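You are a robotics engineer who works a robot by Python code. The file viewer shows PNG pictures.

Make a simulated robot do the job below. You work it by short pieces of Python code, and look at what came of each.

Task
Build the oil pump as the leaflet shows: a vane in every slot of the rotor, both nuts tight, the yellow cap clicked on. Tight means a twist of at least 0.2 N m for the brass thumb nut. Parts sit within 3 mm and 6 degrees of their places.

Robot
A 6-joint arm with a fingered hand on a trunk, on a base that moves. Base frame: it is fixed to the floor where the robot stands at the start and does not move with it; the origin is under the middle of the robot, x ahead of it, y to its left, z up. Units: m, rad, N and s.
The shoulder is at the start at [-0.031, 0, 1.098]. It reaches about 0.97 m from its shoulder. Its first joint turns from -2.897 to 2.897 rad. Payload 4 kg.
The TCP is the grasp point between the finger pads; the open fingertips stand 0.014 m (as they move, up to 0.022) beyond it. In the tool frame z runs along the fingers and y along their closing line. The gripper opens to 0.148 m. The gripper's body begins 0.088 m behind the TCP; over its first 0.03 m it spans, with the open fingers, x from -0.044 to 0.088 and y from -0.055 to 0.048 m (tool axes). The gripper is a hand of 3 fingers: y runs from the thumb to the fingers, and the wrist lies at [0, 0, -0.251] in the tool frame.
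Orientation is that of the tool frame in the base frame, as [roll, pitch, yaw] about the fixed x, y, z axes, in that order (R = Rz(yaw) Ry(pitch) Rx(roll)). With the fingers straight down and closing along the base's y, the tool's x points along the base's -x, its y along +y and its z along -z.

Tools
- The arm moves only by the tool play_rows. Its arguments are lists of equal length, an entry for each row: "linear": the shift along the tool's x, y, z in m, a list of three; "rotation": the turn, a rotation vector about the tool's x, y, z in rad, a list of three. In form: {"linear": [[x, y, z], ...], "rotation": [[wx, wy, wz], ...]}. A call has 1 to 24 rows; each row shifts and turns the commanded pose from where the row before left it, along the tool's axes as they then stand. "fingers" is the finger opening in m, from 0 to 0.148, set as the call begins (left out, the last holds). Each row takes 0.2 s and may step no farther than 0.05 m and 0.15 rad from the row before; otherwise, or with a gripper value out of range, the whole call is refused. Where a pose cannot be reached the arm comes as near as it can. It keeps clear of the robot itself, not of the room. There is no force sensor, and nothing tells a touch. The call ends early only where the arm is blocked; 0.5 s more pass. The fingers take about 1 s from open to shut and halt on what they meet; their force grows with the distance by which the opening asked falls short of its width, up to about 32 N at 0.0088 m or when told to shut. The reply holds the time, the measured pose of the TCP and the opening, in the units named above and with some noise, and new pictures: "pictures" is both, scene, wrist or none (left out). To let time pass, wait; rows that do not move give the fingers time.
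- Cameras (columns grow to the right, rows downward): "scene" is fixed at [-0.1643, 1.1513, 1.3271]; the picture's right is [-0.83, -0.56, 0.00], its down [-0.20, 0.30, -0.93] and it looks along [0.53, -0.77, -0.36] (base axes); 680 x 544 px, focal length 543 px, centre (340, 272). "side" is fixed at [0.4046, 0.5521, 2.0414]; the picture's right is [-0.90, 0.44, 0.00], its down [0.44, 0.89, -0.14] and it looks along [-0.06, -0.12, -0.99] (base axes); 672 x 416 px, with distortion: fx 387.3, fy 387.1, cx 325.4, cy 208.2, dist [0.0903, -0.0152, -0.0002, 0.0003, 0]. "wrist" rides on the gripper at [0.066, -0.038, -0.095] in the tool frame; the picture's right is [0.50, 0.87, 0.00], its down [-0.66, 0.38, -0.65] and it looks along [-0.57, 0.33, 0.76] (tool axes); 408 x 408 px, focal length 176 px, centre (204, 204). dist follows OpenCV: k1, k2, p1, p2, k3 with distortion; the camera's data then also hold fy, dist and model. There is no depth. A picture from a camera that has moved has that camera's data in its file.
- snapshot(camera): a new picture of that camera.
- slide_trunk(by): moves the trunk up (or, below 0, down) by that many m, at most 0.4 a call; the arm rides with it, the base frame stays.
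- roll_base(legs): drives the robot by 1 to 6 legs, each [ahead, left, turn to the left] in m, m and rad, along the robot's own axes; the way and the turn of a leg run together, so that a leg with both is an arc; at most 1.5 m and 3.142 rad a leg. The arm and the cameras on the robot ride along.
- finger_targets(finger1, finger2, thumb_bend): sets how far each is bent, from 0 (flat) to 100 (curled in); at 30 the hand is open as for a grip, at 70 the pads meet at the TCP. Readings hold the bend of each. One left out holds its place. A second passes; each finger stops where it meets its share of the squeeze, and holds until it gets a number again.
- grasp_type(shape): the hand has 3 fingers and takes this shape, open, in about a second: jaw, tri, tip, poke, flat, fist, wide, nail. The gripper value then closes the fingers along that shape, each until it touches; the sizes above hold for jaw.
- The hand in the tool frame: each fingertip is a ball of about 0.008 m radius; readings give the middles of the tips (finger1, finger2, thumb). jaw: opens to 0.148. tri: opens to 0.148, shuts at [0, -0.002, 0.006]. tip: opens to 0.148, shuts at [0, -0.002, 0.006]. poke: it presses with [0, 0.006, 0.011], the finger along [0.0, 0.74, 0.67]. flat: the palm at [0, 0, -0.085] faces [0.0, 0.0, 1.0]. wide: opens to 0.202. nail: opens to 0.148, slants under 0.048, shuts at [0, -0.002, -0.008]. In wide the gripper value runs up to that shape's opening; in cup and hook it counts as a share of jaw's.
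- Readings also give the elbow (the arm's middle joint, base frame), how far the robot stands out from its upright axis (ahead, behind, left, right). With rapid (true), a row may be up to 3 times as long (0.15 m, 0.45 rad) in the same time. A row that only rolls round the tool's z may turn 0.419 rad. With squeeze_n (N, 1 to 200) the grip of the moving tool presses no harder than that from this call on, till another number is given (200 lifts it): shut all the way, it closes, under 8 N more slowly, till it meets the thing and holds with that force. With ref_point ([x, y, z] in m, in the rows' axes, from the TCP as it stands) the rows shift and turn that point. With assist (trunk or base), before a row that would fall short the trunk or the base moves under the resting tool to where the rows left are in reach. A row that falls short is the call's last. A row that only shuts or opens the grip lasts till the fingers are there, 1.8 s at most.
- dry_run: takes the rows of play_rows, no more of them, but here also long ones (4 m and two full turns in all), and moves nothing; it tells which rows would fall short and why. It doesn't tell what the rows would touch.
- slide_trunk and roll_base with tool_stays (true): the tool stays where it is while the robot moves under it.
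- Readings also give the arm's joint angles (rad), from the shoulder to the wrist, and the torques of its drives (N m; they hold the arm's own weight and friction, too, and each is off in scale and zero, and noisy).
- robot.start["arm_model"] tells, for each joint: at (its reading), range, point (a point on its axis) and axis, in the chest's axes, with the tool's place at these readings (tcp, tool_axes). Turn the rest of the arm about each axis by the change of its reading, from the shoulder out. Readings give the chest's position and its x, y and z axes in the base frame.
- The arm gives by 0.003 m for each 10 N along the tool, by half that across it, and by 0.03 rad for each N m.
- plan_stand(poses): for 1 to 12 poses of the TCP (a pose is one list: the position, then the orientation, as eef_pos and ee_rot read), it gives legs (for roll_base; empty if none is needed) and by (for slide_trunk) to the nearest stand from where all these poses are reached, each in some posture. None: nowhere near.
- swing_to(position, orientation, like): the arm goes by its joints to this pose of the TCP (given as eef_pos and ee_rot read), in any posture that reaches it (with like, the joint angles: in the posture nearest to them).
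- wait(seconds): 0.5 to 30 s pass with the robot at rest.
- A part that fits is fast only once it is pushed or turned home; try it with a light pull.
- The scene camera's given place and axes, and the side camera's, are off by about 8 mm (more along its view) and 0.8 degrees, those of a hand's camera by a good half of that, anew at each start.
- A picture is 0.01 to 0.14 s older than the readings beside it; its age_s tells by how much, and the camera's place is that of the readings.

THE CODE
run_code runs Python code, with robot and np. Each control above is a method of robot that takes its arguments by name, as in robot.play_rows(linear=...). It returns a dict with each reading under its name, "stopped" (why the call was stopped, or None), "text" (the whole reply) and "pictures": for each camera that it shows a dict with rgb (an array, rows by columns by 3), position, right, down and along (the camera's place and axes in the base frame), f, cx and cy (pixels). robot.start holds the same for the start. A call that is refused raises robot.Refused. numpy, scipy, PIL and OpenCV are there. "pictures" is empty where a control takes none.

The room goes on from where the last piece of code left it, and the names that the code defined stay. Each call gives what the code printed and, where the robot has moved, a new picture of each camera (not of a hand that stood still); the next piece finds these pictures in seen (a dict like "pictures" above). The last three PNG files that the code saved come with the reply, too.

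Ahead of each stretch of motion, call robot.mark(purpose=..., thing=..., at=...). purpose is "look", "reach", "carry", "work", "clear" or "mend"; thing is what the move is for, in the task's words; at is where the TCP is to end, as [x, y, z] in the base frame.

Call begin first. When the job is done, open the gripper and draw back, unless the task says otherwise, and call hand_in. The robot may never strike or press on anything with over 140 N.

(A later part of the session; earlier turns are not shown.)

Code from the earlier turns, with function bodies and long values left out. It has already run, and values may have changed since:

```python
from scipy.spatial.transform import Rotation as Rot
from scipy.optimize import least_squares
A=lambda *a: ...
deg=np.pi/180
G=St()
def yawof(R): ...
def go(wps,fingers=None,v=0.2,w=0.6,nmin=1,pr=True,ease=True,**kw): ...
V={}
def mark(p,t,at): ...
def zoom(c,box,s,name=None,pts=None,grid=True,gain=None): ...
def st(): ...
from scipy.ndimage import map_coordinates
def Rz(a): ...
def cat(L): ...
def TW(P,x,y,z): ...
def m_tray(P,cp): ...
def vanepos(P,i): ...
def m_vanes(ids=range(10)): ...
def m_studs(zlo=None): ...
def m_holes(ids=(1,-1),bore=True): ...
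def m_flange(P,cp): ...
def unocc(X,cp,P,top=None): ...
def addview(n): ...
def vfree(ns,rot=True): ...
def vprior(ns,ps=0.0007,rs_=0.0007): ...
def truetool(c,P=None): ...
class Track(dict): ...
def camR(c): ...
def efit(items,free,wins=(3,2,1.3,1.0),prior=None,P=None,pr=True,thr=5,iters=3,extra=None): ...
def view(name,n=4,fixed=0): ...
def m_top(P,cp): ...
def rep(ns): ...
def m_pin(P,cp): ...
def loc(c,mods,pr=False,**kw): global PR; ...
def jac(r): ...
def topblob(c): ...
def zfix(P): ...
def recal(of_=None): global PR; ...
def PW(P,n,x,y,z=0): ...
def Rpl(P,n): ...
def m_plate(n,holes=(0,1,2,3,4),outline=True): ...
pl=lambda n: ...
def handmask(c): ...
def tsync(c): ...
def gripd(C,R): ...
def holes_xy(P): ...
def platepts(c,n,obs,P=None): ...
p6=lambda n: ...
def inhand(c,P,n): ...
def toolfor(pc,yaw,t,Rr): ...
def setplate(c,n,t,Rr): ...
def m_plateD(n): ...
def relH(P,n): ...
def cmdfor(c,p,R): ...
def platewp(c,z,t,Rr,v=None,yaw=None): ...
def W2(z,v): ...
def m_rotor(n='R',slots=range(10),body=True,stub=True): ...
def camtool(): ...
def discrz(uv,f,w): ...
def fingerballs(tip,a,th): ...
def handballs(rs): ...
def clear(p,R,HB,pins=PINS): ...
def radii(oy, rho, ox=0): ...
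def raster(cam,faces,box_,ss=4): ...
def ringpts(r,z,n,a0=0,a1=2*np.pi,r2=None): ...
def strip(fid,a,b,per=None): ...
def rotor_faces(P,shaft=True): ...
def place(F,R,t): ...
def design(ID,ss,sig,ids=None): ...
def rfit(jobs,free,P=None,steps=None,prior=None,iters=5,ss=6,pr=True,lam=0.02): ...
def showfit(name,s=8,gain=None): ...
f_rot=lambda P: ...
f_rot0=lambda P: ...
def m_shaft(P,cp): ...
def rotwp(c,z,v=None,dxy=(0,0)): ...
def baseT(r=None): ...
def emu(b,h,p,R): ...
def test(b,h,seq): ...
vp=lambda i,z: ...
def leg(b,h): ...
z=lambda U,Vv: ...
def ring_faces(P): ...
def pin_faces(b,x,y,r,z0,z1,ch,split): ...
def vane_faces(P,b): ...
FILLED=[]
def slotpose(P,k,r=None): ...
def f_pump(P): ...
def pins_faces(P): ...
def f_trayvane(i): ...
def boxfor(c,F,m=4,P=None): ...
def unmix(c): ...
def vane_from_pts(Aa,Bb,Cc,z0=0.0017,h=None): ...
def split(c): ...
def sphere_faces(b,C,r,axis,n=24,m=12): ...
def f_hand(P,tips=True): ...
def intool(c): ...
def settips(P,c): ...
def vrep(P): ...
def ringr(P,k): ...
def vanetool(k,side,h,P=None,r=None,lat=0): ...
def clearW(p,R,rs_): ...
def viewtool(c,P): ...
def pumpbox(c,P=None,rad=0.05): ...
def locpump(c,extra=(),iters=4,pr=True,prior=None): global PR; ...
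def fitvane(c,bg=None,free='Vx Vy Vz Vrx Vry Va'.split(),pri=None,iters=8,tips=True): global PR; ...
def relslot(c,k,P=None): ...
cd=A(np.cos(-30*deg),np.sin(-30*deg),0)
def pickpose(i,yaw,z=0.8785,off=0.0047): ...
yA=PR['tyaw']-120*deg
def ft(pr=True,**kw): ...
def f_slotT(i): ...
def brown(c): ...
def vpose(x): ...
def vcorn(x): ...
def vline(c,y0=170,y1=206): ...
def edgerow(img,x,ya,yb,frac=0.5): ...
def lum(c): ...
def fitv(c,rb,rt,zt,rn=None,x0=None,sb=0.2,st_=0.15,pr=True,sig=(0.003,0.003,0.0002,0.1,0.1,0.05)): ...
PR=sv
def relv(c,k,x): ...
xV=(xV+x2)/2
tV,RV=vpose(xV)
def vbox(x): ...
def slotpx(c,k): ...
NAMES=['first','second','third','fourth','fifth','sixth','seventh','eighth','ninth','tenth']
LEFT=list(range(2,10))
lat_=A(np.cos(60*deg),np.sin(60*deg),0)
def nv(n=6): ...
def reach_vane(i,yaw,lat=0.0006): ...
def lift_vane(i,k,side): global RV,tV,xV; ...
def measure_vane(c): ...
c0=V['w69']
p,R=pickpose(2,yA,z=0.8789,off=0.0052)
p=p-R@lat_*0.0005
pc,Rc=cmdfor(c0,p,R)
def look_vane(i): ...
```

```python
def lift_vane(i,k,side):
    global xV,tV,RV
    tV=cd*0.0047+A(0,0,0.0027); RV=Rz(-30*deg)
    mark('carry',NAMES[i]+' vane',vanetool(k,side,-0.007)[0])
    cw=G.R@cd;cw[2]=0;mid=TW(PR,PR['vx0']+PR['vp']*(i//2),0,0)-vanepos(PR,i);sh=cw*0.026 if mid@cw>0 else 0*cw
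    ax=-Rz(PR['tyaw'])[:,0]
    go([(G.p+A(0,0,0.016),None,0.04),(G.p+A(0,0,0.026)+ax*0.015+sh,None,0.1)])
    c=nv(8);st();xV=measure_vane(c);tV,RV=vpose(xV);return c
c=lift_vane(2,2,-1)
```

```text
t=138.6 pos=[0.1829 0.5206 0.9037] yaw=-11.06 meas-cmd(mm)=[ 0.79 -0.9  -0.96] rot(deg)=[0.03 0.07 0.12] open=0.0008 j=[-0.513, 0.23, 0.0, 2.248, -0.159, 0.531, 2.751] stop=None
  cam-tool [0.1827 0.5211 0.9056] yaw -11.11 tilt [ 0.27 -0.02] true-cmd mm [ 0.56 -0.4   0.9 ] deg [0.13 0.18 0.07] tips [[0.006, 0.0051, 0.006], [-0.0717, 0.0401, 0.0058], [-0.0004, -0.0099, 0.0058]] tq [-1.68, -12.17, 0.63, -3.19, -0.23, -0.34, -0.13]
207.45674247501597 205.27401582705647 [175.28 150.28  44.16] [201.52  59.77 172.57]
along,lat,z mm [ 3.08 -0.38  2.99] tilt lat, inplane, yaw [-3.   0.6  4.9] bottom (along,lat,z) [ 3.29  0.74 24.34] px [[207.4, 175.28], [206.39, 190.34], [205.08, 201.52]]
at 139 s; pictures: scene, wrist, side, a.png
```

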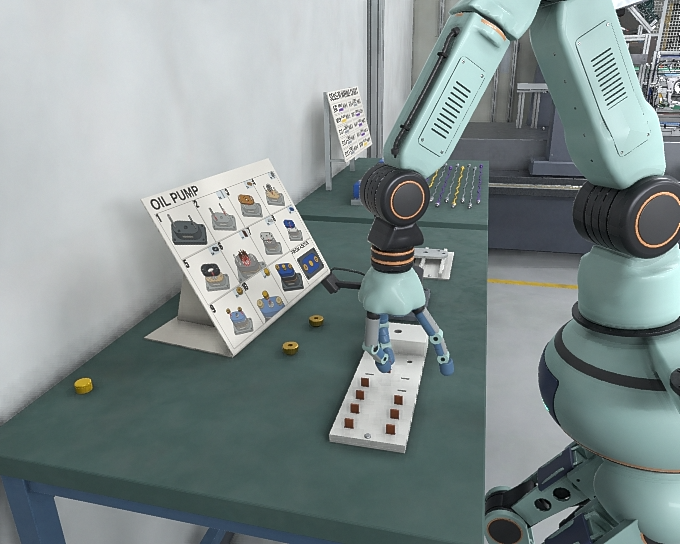

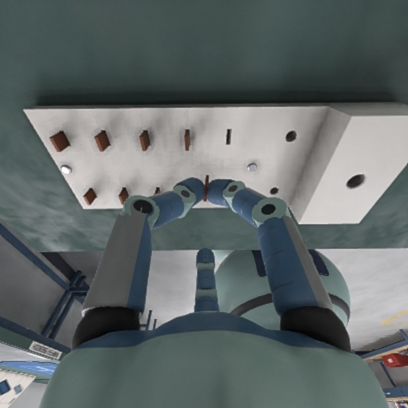

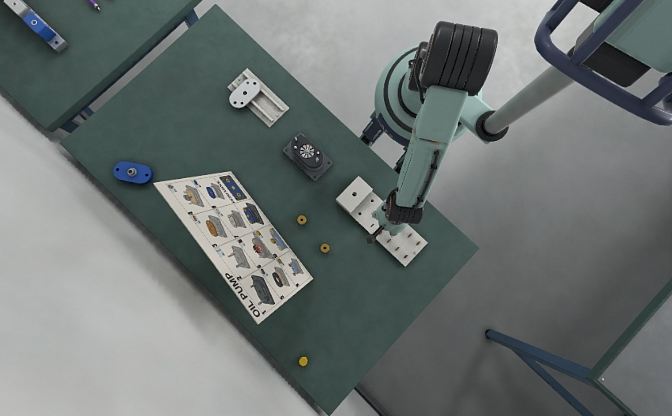

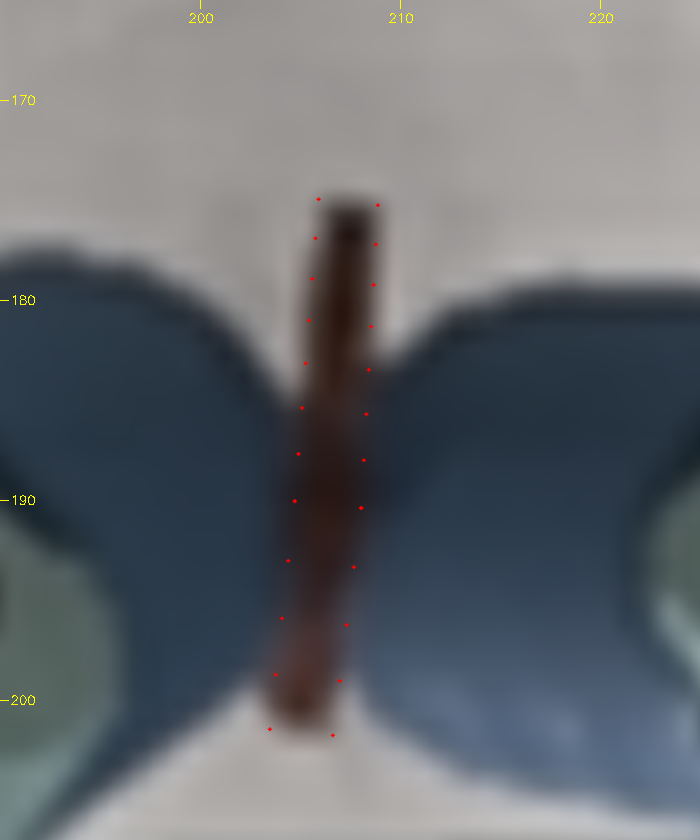

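```python
def dark_x(Y,y,x,w=3.0):
    xs=np.arange(x-w,x+w+0.01,0.1);v=map_coordinates(Y,[np.full_like(xs,y-0.5),xs-0.5],order=1);i=np.argmin(np.where(abs(xs-x)<1.3,v,999));lo=v[i]
    l=v[:i].max();r=v[i:].max();a=i;b=i
    while a>0 and v[a]<(lo+l)/2:a-=1
    while b<len(v)-1 and v[b]<(lo+r)/2:b+=1
    return (xs[a]+xs[b])/2,xs[b]-xs[a],min(l,r)-lo
def fitv2(c,rb,rt,zt,extra=(),rn=None,x0=None,sb=0.2,st_=0.15,sig=(0.003,0.003,0.0002,0.1,0.1,0.1),ylo=None):
    L=vline(c);L=L[(L[:,0]>(ylo or (rb or 176)+1.0))&(L[:,0]<(rt or 200)-0.7)&(L[:,2]>10)];x0=np.array(x0 if x0 is not None else [0.0047,0,zt,0,0,0],float)
    def f(x):
        u=vcorn(x);e=list((np.interp(L[:,0],u[:,1],u[:,0])-L[:,1])/0.4)
        e+=[(np.interp(y,u[:,1],u[:,0])-xx)/0.15 for y,xx in extra]
        if rb: e.append((u[0,1]-rb)/sb)
        if rt: e.append((u[2,1]-rt)/st_)
        if rn: e.append((u[1,1]-rn)/0.3)
        return np.r_[e,(x-x0)/np.array(sig)]
    x=least_squares(f,x0,x_scale=[.001,.001,.001,.05,.05,.05]).x;t,R=vpose(x)
    print('along,lat,z mm',(x[:3]*1000).round(2),'tilt lat, inplane, yaw',(x[3:]/deg).round(1),'bottom',(Rz(30*deg)@(t+R@A(0,0,PR['Vh']))*1000).round(2),'px',vcorn(x).round(2).tolist())
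    return x
def measure_vane(c):
    L=vline(c);xb=np.mean(L[(L[:,0]>176)&(L[:,0]<179),1]);xt=np.mean(L[(L[:,0]>197)&(L[:,0]<200),1]);Y=lum(c)
    rb=edgerow(Y,xb,171,178.5);rt=edgerow(Y,xt,198,205);ex=[]
    for y,x in[(rb[0]+d,xb) for d in(1.2,2.2,3.2,4.2)]+[(rt[0]-d,xt) for d in(0.8,1.4)]:
        q=dark_x(Y,y,x)
        if q[2]>45: ex.append((y,q[0]))
    print(np.round(rb,2),np.round(rt,2),np.round(ex,2).tolist())
    x=fitv2(c,rb[0],rt[0],G.e[2],ex)
    zoom(c,(190,165,225,207),16,'b.png',pts=vbox(x));return x
xV=measure_vane(V['w73']);tV,RV=vpose(xV)
G.off=A(0.0012,-0.0002,-0.0008)
def showslot(c,k,name='a.png'):
    zoom(c,(185,158,230,206),18,name,gain=(0,170),pts=[(vbox(xV),(255,0,0)),(np.vstack([slotpx(c,(k+j)%10) for j in(-1,0,1)]),(0,255,0))])
def carry_vane(k,side,h=0.003):
    p,R=vanetool(k,side,h);pe,_=vanetool(k,side,-0.006)
    print(p,yawof(R)/deg,R[:2,2]/deg,'clear',[round(clearW(pe,R,[r,0.082,r])*1000,1) for r in(0.0095,0.0125,0.0148)])
    p=p-G.off;q=G.p.copy();d=p-q;d[2]=0;d/=np.linalg.norm(d)
    dy=Rot.from_matrix(R@G.R.T).as_rotvec();Rf=lambda s:Rot.from_rotvec(dy*s).as_matrix()@G.R
    go([(A(q[0],q[1],0.95)+d*0.03,Rf(0.1)),(A(p[0],p[1],0.995)-d*0.1,Rf(0.75)),(A(p[0],p[1],0.99),R),(p+A(0,0,0.012),R,0.12),(p,R,0.04)],v=0.22,w=0.7)
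    c=nv(8);st();locpump(c,['Ra'],prior={'Ra':(PR['Ra'],0.003)});relv(c,k,xV);showslot(c,k);return c
c=carry_vane(2,-1)
```

```text
[175.29 150.62  44.58] [201.51  59.8  172.13] [[176.49, 207.45], [177.49, 207.35], [178.49, 207.2], [179.49, 207.1], [200.71, 205.02], [200.11, 205.02]]
along,lat,z mm [ 3.08 -0.45  2.98] tilt lat, inplane, yaw [-3.1  0.6  5.6] bottom [ 3.29  0.72 24.34] px [[207.46, 175.29], [206.4, 190.35], [204.91, 201.52]]
[0.2846 0.2298 0.946 ] -22.764172912111395 [-0.9555  3.0191] clear [np.float64(4.7), np.float64(2.9), np.float64(1.2)]
t=141.4 pos=[0.2856 0.2302 0.9459] yaw=-22.23 meas-cmd(mm)=[ 2.25  0.22 -0.92] rot(deg)=[0.22 0.17 0.53] open=0.0008 j=[0.435, 0.101, 0.0, 2.269, 0.194, 0.665, 1.716] stop=None
  cam-tool [0.2859 0.2306 0.9459] yaw -22.15 tilt [-1.16  3.26] true-cmd mm [ 2.56  0.64 -0.9 ] deg [0.25 0.18 0.61] tips [[0.006, 0.0051, 0.006], [-0.0717, 0.0401, 0.0058], [-0.0004, -0.0099, 0.0058]] tq [-0.02, -9.69, 0.68, -3.58, -0.11, -0.32, -0.11]
w74_0=0.00030(0.02) w74_1=0.00042(0.02) w74_2=-0.00038(0.05) Ra=1.91432(1.23) rms [9.0] it 3
w74 [0.2859 0.2303 0.9465] cam [ 0.02  0.34 -0.54] eef [-0.3  -0.09 -0.56] cmd [-2.54 -0.3   0.36] tilt [-1.17  3.26] yaw -22.15
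slot 2 (r 9.1..21.5): lower [ 8.3  -0.68  3.42] [19.72 -0.59  3.45] upper [ 8.24 -0.59 24.81] [19.66 -0.49 24.84]
at 141 s; pictures: scene, wrist, side, b.png, a.png
```

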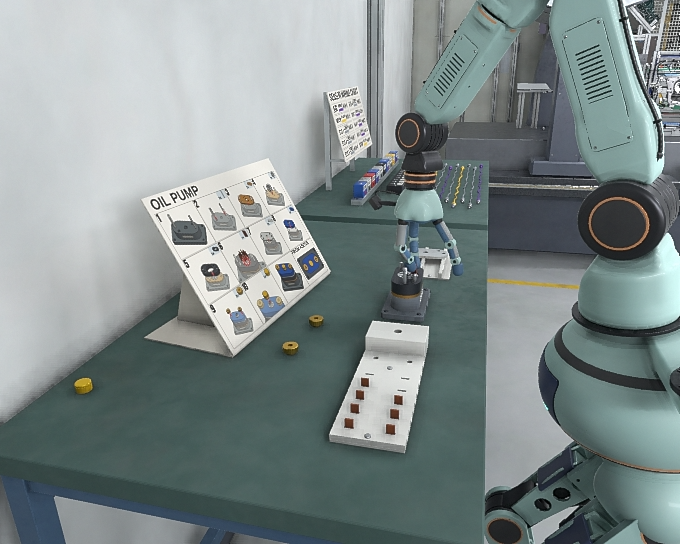

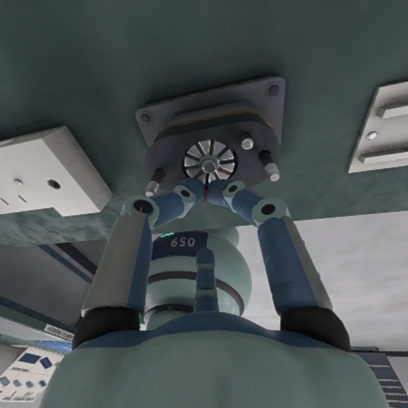

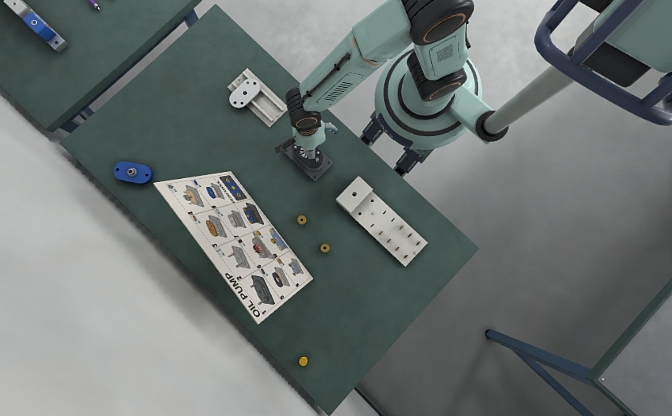

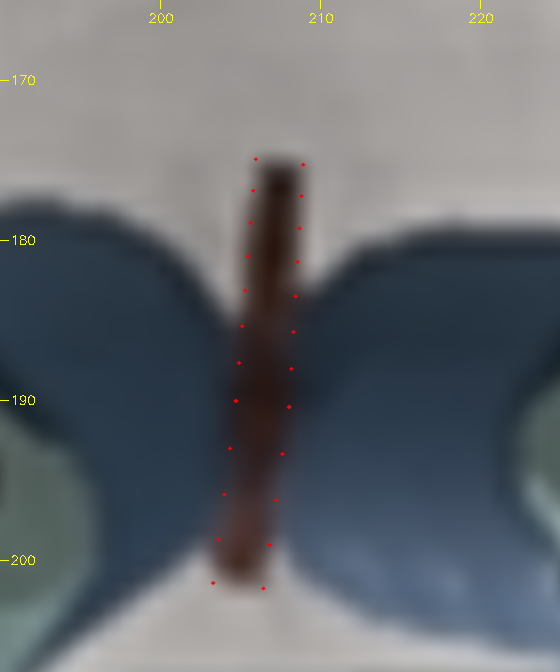

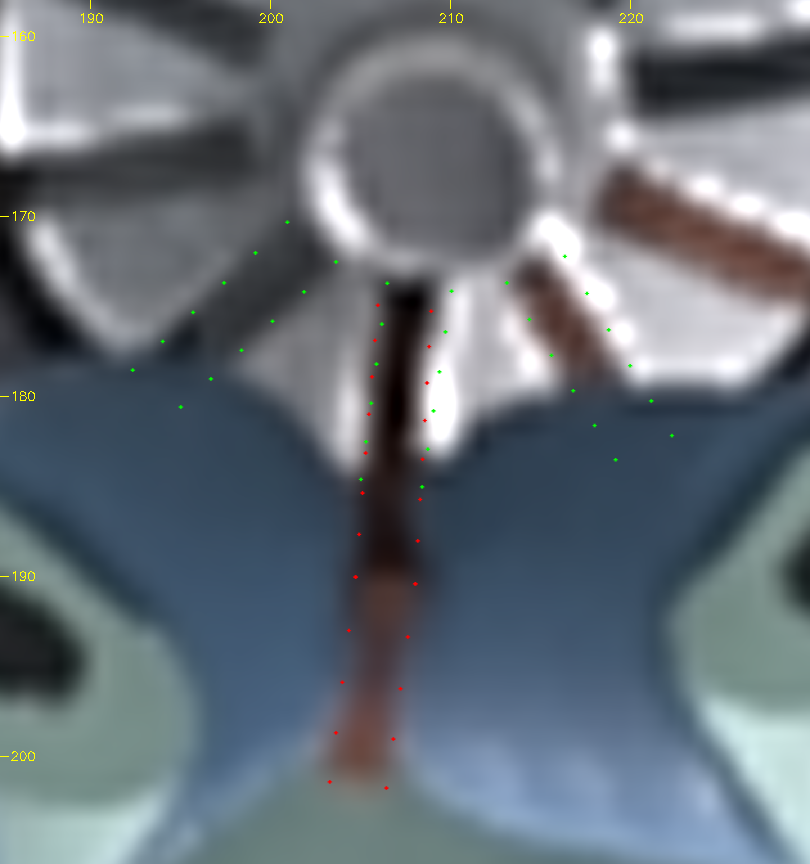

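```python
def step_vane(k,side,h,r=None,lat=0,rot=False):
    c=V[f'w{G.n}'];p,R=vanetool(k,side,h,r=r,lat=lat);p_,R_=truetool(c)
    if not rot:   # keep the hand's orientation, aim the vane's foot
        foot=tV+RV@A(0,0,PR['Vh']);p=p+R@foot-R_@foot;R=R_
    pc,Rc=cmdfor(c,p,R);print('move',((pc-G.p)*1000).round(2))
    go([(pc,Rc)],v=0.02,nmin=2)
    c=nv(8);st();locpump(c,[],iters=3);o=relv(c,k,xV);showslot(c,k);return o
o=step_vane(2,-1,0.0007)
```

```text
move [-1.25 -0.67 -2.74]
t=141.9 pos=[0.284  0.2293 0.9428] yaw=-22.23 meas-cmd(mm)=[ 1.9  -0.01 -1.28] rot(deg)=[0.22 0.17 0.53] open=0.0008 j=[0.436, 0.105, 0.0, 2.276, 0.197, 0.654, 1.71] stop=None
  cam-tool [0.2841 0.2288 0.9428] yaw -22.25 tilt [-1.14  3.18] true-cmd mm [ 2.04 -0.49 -1.28] deg [0.17 0.16 0.52] tips [[0.006, 0.0051, 0.006], [-0.0717, 0.0401, 0.0058], [-0.0004, -0.0099, 0.0058]] tq [0.51, -9.94, 0.57, -3.83, -0.07, -0.28, -0.21]
w75_0=-0.00061(0.02) w75_1=0.00026(0.02) w75_2=-0.00084(0.05) rms [8.7] it 2
w75 [0.2844 0.2294 0.9436] cam [-0.28 -0.61 -0.84] eef [-0.42 -0.14 -0.85] cmd [-2.32 -0.13  0.44] tilt [-1.14  3.18] yaw -22.24
slot 2 (r 9.1..21.5): lower [9.79 0.17 0.6 ] [21.21  0.25  0.63] upper [ 9.74  0.23 21.99] [21.16  0.31 22.02]
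at 142 s; pictures: scene, wrist, side, a.png
```

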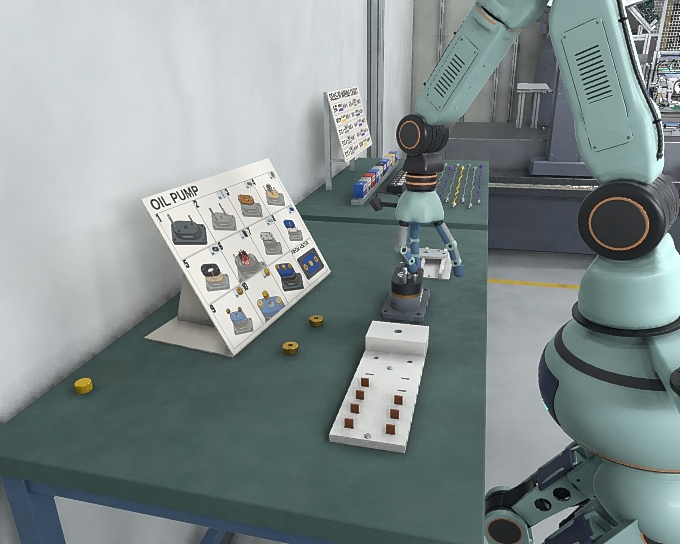

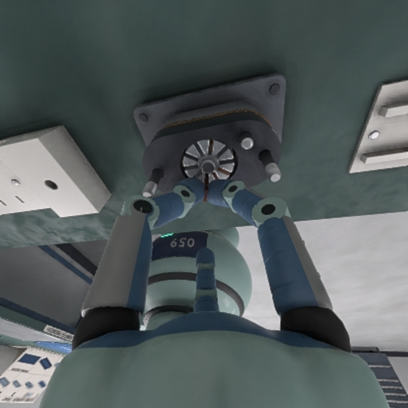

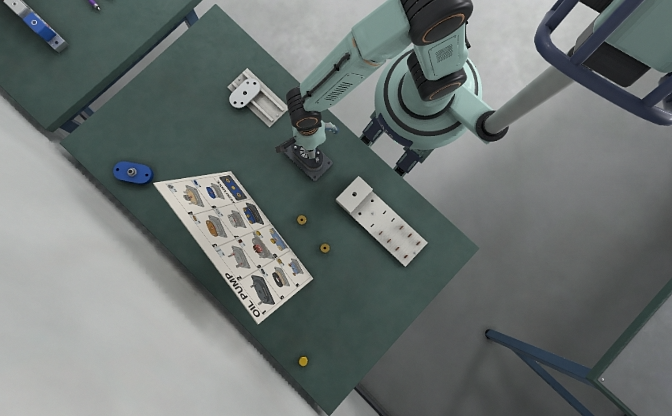

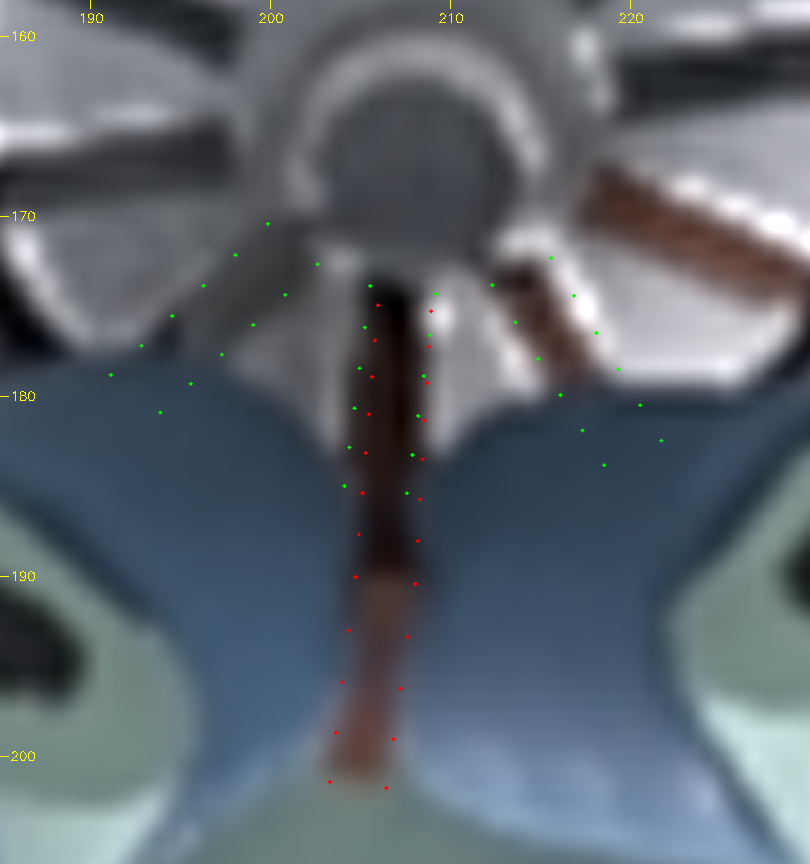

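```python
mark('work','third vane',vanetool(2,-1,-0.006)[0])
o=step_vane(2,-1,-0.0025,r=0.0155)
```

```text
move [-0.    0.21 -3.12]
t=142.6 pos=[0.2833 0.23   0.9396] yaw=-22.23 meas-cmd(mm)=[ 1.2   0.48 -1.37] rot(deg)=[0.22 0.17 0.53] open=0.0008 j=[0.436, 0.113, 0.0, 2.279, 0.199, 0.644, 1.707] stop=None
  cam-tool [0.2853 0.2291 0.9389] yaw -22.26 tilt [-1.09  3.17] true-cmd mm [ 3.21 -0.39 -2.02] deg [0.16 0.11 0.5 ] tips [[0.006, 0.0051, 0.006], [-0.0717, 0.0401, 0.0058], [-0.0004, -0.0099, 0.0058]] tq [0.09, -10.02, 0.5, -3.7, -0.09, -0.3, -0.18]
w76_0=-0.00058(0.02) w76_1=0.00136(0.02) w76_2=-0.00005(0.05) rms [8.7] it 2
w76 [0.2843 0.2295 0.9399] cam [ 1.06 -0.4  -0.98] eef [-0.95  0.48 -0.33] cmd [-2.16 -0.    1.04] tilt [-1.1   3.17] yaw -22.26
slot 2 (r 9.1..21.5): lower [ 9.94  0.09 -3.11] [21.36  0.16 -3.09] upper [ 9.9   0.15 18.28] [21.32  0.22 18.3 ]
at 143 s; pictures: scene, wrist, side, a.png
```

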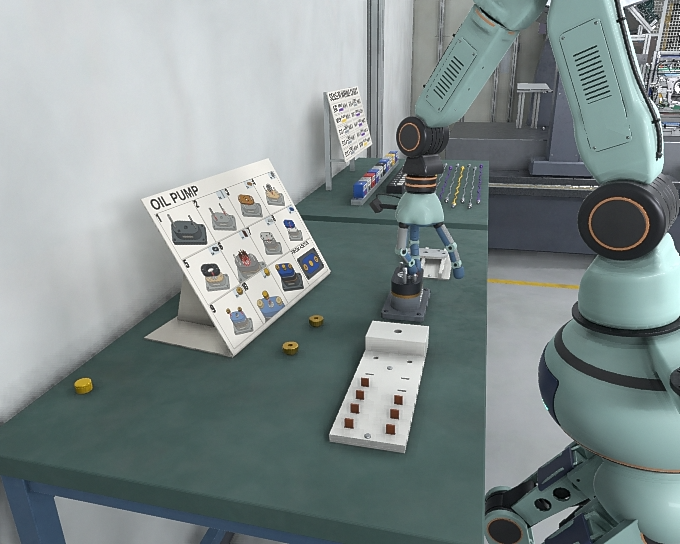

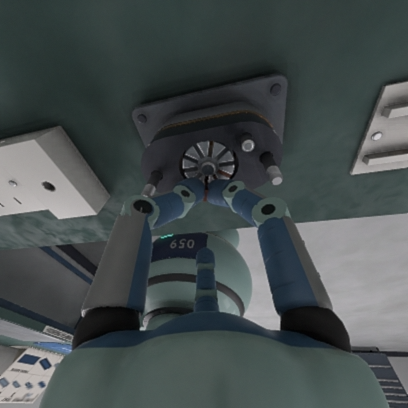

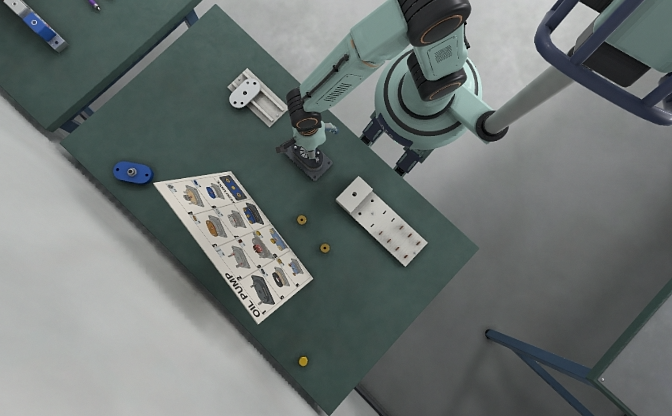

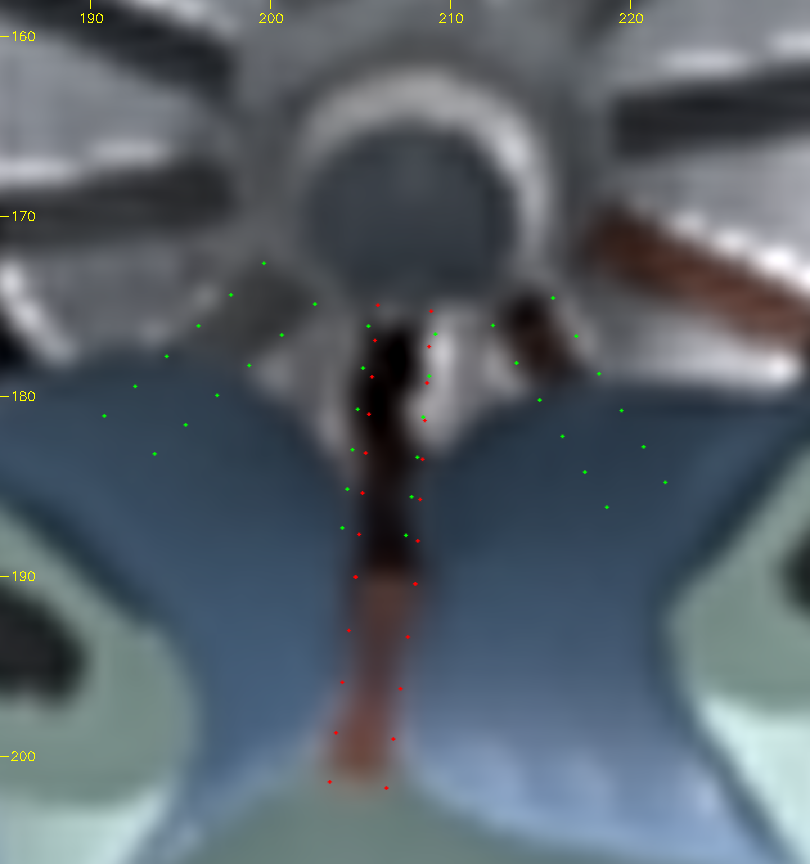

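```python
def finish_vane(i,k,side,h=-0.0065,b=66.4):
    c=V[f'w{G.n}'];p,R=vanetool(k,side,h);p_,R_=truetool(c);foot=tV+RV@A(0,0,PR['Vh']);p=p+R@foot-R_@foot
    pc,Rc=cmdfor(c,p,R_);go([(pc,None)],v=0.02,nmin=2);st()
    mark('clear',NAMES[i]+' vane',G.p+A(0,0,0.05))
    ft(finger1=b,thumb_bend=b);c=nv(4);zoom(c,(170,150,240,215),10,'a.png',gain=(0,170));FILLED.append(k)
finish_vane(2,2,-1)
```

```text
t=143.3 pos=[0.2839 0.2301 0.936 ] yaw=-22.23 meas-cmd(mm)=[ 1.44  0.45 -1.57] rot(deg)=[0.22 0.17 0.53] open=0.0008 j=[0.436, 0.12, 0.0, 2.283, 0.202, 0.634, 1.705] stop=None
  cam-tool [0.2843 0.2301 0.9342] yaw -22.21 tilt [-1.05  3.27] true-cmd mm [ 1.84  0.48 -3.4 ] deg [0.26 0.06 0.54] tips [[0.006, 0.0051, 0.006], [-0.0717, 0.0401, 0.0058], [-0.0004, -0.0099, 0.0058]] tq [0.02, -9.96, 0.76, -3.57, -0.07, -0.31, -0.21]
bend [67.0, 30.0, 66.0] tips [[0.0123, 0.0072, 0.0052], [-0.0717, 0.0401, 0.0058], [0.0008, -0.0161, 0.007]] open 0.0107 None
at 144 s; pictures: scene, wrist, side, a.png
```

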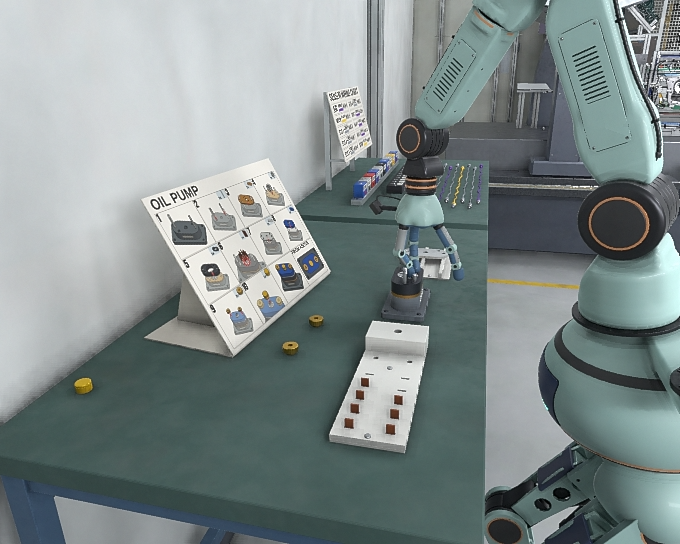

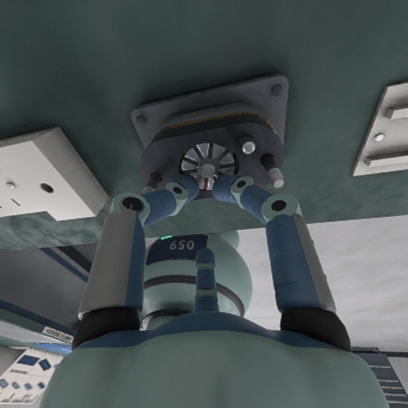

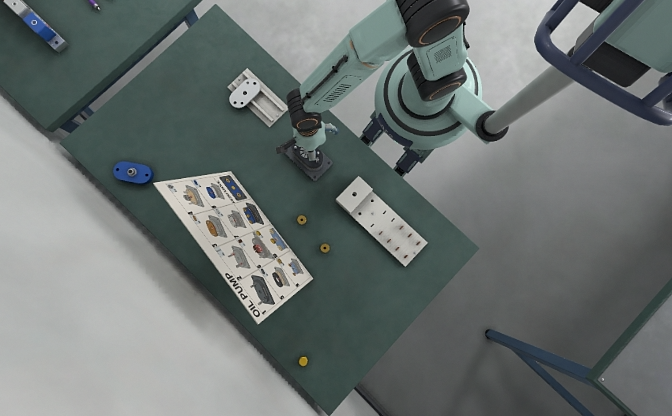

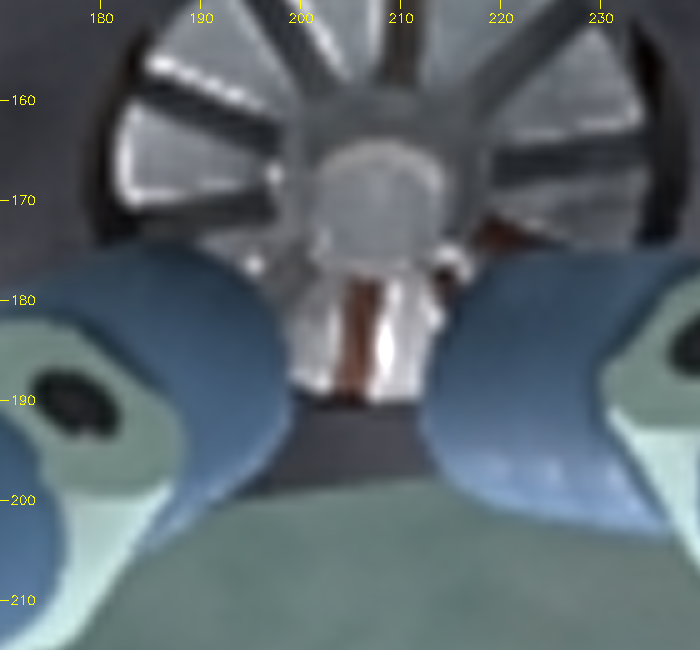

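```python
def reach_vane(i,yaw,lat=0.0005):
    p,R=pickpose(i,yaw,z=0.8788,off=0.0054);p=p-R@lat_*lat-G.offT
    mark('reach',NAMES[i]+' vane',p)
    q=G.p.copy();d=p-q;d[2]=0;d/=np.linalg.norm(d)
    dy=Rot.from_matrix(R@G.R.T).as_rotvec();Rm=Rot.from_rotvec(dy*0.85).as_matrix()@G.R
    go([(q+A(0,0,0.02),None,0.12),(A(q[0],q[1],0.985),None),(A(p[0],p[1],0.965)-d*0.05,Rm),(A(p[0],p[1],0.915),R),(p+A(0,0,0.015),R,0.12),(p,R,0.05)],v=0.22,w=0.7,squeeze_n=8)
    LEFT.remove(i);return look_vane(i)
G.offT=A(0.0005,0.0003,0)
def get_vane(i,yaw,k,side,reach=True):
    if reach: reach_vane(i,yaw)
    if abs(G.x0[1]-0.0005)>0.0016 or abs(G.x0[0]-0.0054)>0.0016 or not 0.002<G.e[2]<0.0038: print('NOT CENTRED');return
    d=np.clip((G.x0[1]*1000-0.4)/1.47,-0.5,0.5)*0.6
    ft(finger1=round(69.6-d,1),thumb_bend=round(70+d,1))
    if min(G.r['bend'][0],G.r['bend'][2])<68.5: print('FINGER SHORT');c=nv(4);zoom(c,(180,160,235,215),12,'a.png');return
    lift_vane(i,k,side);return True
get_vane(3,yA,1,-1)
```

```text
t=147.3 pos=[0.2041 0.5465 0.8781] yaw=-10.43 meas-cmd(mm)=[-1.14  0.84 -0.7 ] rot(deg)=[0.24 0.19 0.2 ] open=0.0117 j=[-0.501, 0.351, 0.0, 2.149, -0.138, 0.513, 2.712] stop=None
  cam-tool [0.2048 0.5462 0.8775] yaw -10.44 tilt [-0.26  0.29] true-cmd mm [-0.46  0.51 -1.3 ] deg [0.29 0.26 0.19] tips [[0.0137, 0.0078, 0.0056], [-0.0718, 0.0407, 0.0062], [-0.0008, -0.0156, 0.0052]] tq [-1.05, -13.31, 0.67, -2.57, -0.12, -0.12, -0.21]
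w78 [0.2051 0.5466 0.8779] cam [-0.32 -0.4  -0.4 ] eef [-1.   -0.06  0.2 ] cmd [ 0.14 -0.9   0.9 ] tilt [-0.27  0.26] yaw -10.47
vane top in hand (along,lat,z) [5.8  1.31 2.08]
along,lat,z mm [5.7  1.26 2.07] tilt lat, inplane, yaw [-1.1 -0.  -1.4] bottom (along,lat,z) [ 5.69  1.67 23.46] px [[207.83, 173.28], [207.81, 188.13], [207.98, 199.79]]
bend [68.0, 30.0, 70.0] tips [[0.0088, 0.0055, 0.0068], [-0.0718, 0.0407, 0.0062], [-0.0002, -0.0069, 0.0054]] open 0.001 None
FINGER SHORT
at 148 s; pictures: scene, wrist, side, a.png
```

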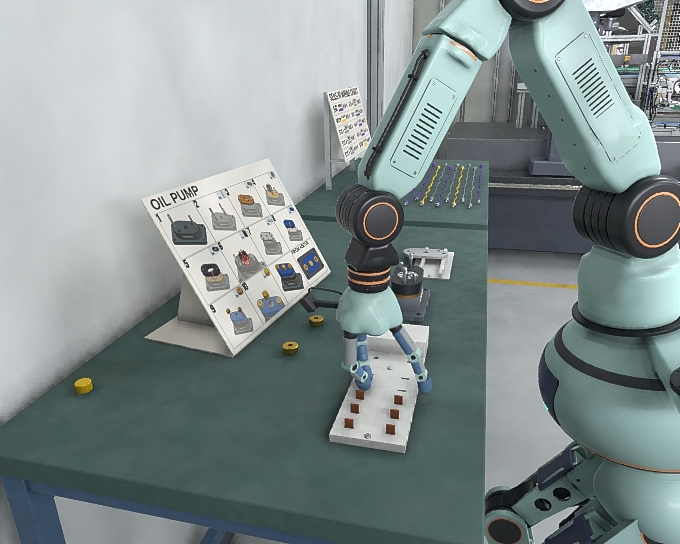

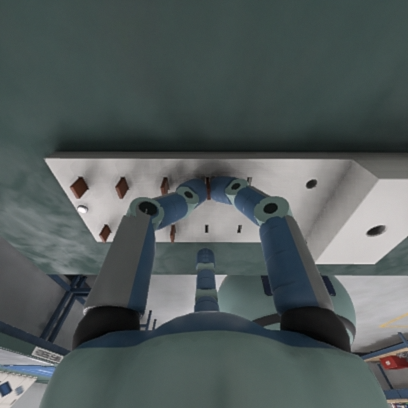

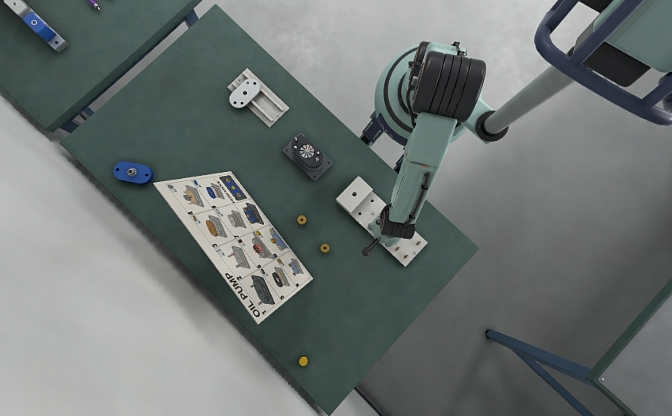

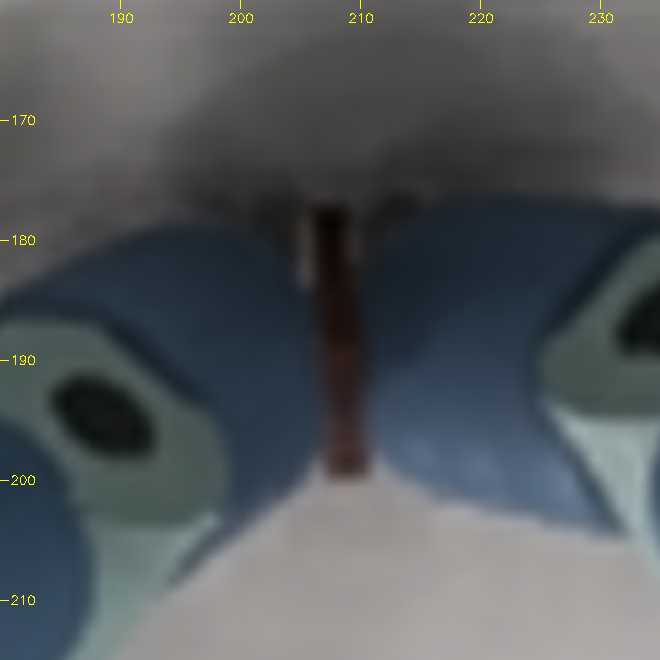

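```python
c=V[f'w{G.n}'];loc(c,[m_tray,m_vanes(LEFT)]);p_,R_=truetool(c);G.e=Rz(30*deg)@R_.T@(vanepos(PR,3)+A(0,0,PR['vz'])-p_);print(G.e*1000)
c=lift_vane(3,1,-1)
```

```text
w79 [0.2054 0.5464 0.8788] cam [-0.55 -0.94  0.53] eef [-0.4  -0.4  -0.01] cmd [-0.16 -0.75 -0.01] tilt [-0.23  0.29] yaw -10.47
[5.5719 1.0698 2.9939]
t=149.9 pos=[0.2084 0.5321 0.9032] yaw=-10.43 meas-cmd(mm)=[-1.81  0.6  -1.6 ] rot(deg)=[0.36 0.17 0.2 ] open=0.0016 j=[-0.471, 0.276, 0.0, 2.162, -0.117, 0.567, 2.66] stop=None
  cam-tool [0.2103 0.5312 0.9042] yaw -10.49 tilt [-0.29  0.27] true-cmd mm [ 0.09 -0.3  -0.56] deg [0.27 0.29 0.14] tips [[0.0106, 0.0057, 0.0063], [-0.0718, 0.0407, 0.0062], [-0.0002, -0.0069, 0.0054]] tq [-1.67, -12.23, 0.62, -3.72, -0.25, -0.23, -0.13]
[173.96 153.25  34.81] [200.28  56.89 168.54] [[175.16, 207.88], [176.16, 207.98], [177.16, 208.08], [178.16, 208.08], [199.48, 209.69], [198.88, 209.69]]
along,lat,z mm [4.39 2.33 2.99] tilt lat, inplane, yaw [ 0.5  0.4 -5.6] bottom [ 4.54  2.13 24.38] px [[207.86, 173.97], [208.65, 188.91], [209.78, 200.27]]
at 150 s; pictures: scene, wrist, side, b.png
```

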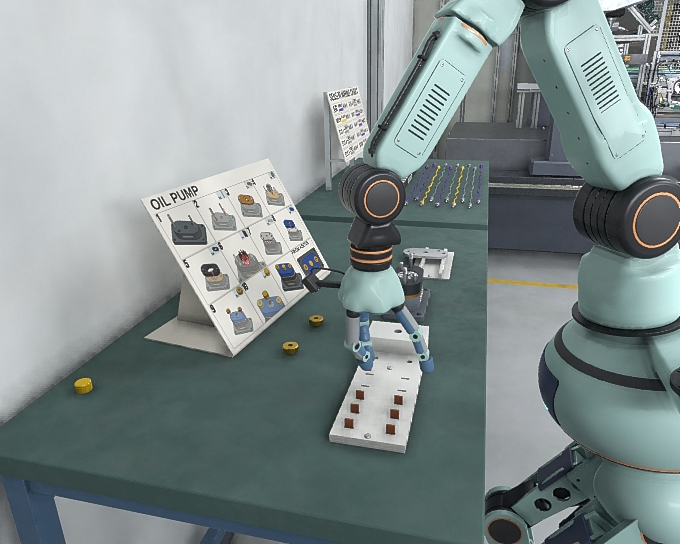

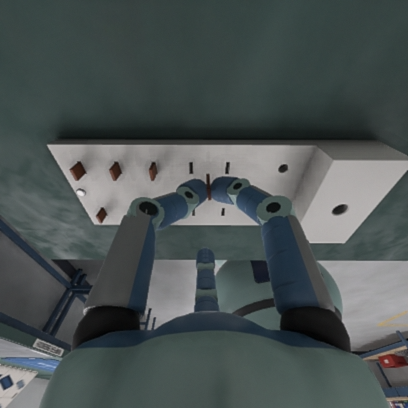

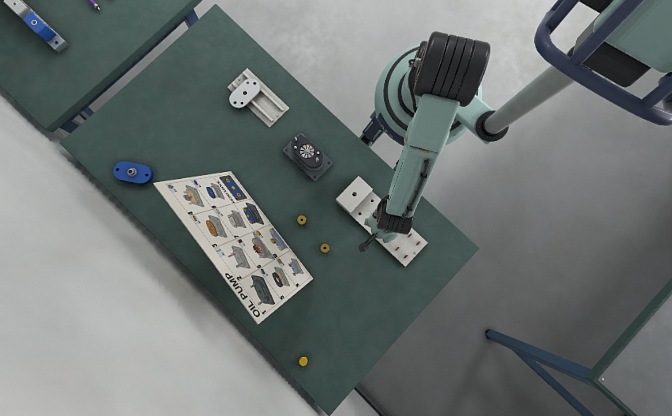

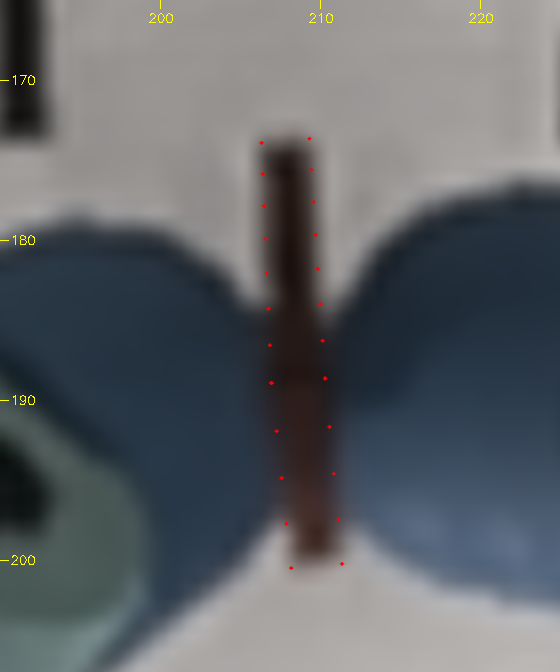

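```python
G.off=A(0.0022,0.0001,-0.0006)
c=carry_vane(1,-1,h=0.0025)
```

```text
[0.288  0.2446 0.9455] -69.87825294909203 [-0.6512 -0.1631] clear [np.float64(9.0), np.float64(11.6), np.float64(13.6)]
t=152.8 pos=[0.2847 0.2461 0.9446] yaw=-69.61 meas-cmd(mm)=[-1.08  1.55 -1.54] rot(deg)=[-0.    0.3   0.26] open=0.0016 j=[0.347, 0.098, 0.0, 2.271, 0.082, 0.648, 2.717] stop=None
  cam-tool [0.2879 0.2444 0.9446] yaw -69.59 tilt [-1.07 -0.25] true-cmd mm [ 2.13 -0.16 -1.54] deg [-0.09  0.42  0.29] tips [[0.0106, 0.0057, 0.0063], [-0.0718, 0.0407, 0.0062], [-0.0002, -0.0069, 0.0054]] tq [-0.03, -10.59, 0.6, -3.66, -0.21, -0.33, -0.12]
w81_0=-0.00003(0.02) w81_1=0.00072(0.02) w81_2=0.00032(0.05) Ra=1.91437(1.20) rms [9.1] it 3
w81 [0.2873 0.2449 0.9448] cam [ 0.56 -0.51 -0.25] eef [-2.64  1.2  -0.24] cmd [-1.56 -0.36  1.29] tilt [-1.07 -0.25] yaw -69.59
slot 1 (r 9.1..22.9): lower [10.77  0.23  1.77] [22.2   0.28  1.83] upper [10.66  0.11 23.16] [22.08  0.17 23.22]
at 153 s; pictures: scene, wrist, side, a.png
```

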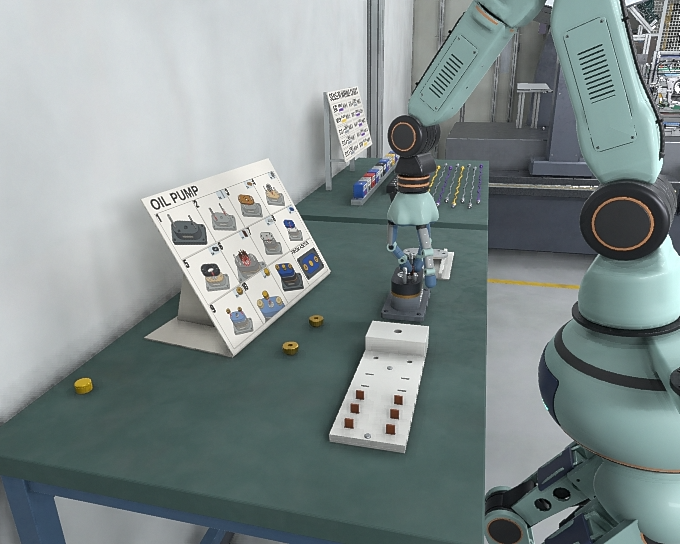

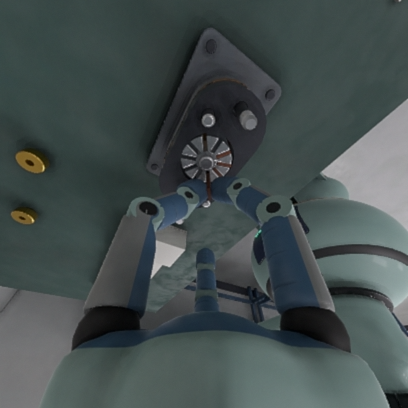

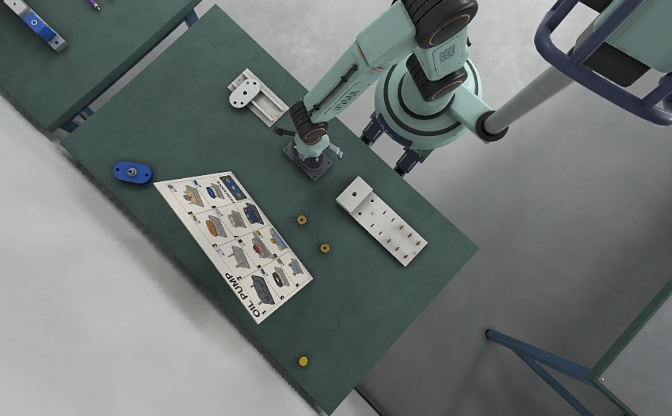

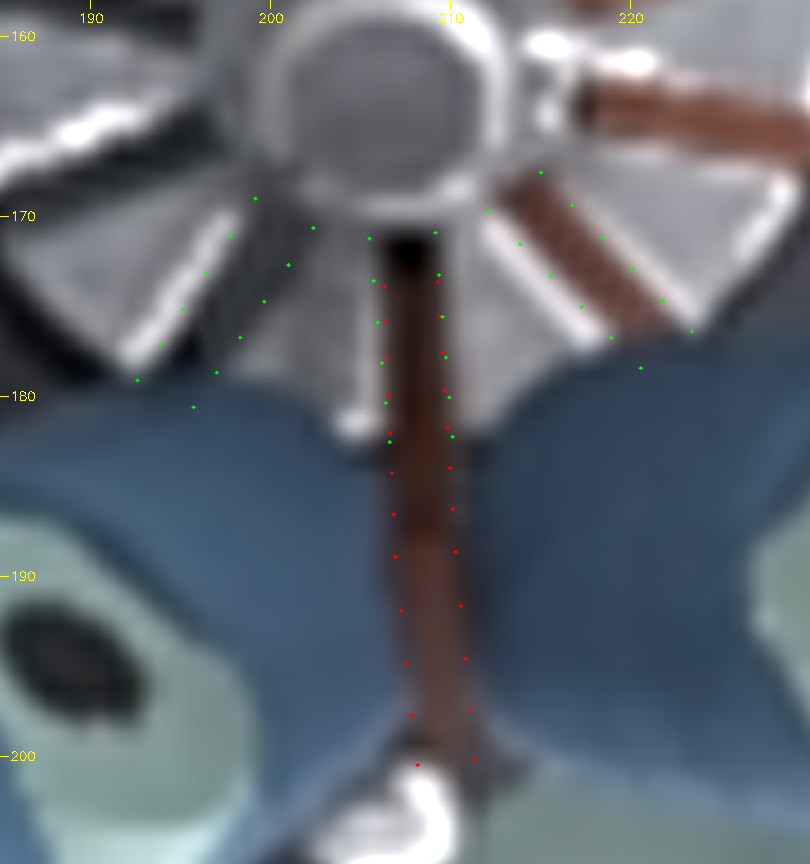

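```python
mark('work','fourth vane',vanetool(1,-1,-0.006)[0])
o=step_vane(1,-1,-0.0025,r=0.0161)
```

```text
move [ 0.46 -0.01 -4.3 ]
t=153.5 pos=[0.2871 0.244  0.9415] yaw=-69.61 meas-cmd(mm)=[ 0.86 -0.54 -0.33] rot(deg)=[0.04 0.19 0.26] open=0.0016 j=[0.349, 0.108, 0.0, 2.272, 0.082, 0.634, 2.714] stop=None
  cam-tool [0.2876 0.2417 0.9403] yaw -69.53 tilt [-0.94 -0.25] true-cmd mm [ 1.32 -2.81 -1.57] deg [-0.08  0.29  0.34] tips [[0.0106, 0.0057, 0.0063], [-0.0718, 0.0407, 0.0062], [-0.0002, -0.0069, 0.0054]] tq [0.6, -10.0, 0.57, -4.04, -0.13, -0.29, -0.19]
w82_0=-0.00160(0.01) w82_1=0.00099(0.02) w82_2=-0.00012(0.06) rms [9.6] it 2
w82 [0.2881 0.2434 0.941 ] cam [-0.51 -1.68 -0.73] eef [-0.97  0.59  0.5 ] cmd [-1.83  1.12  0.84] tilt [-0.94 -0.24] yaw -69.54
slot 1 (r 9.1..22.9): lower [ 9.29  1.   -2.06] [20.71  1.07 -2.02] upper [ 9.21  0.92 19.33] [20.63  0.98 19.37]
at 154 s; pictures: scene, wrist, side, a.png
```

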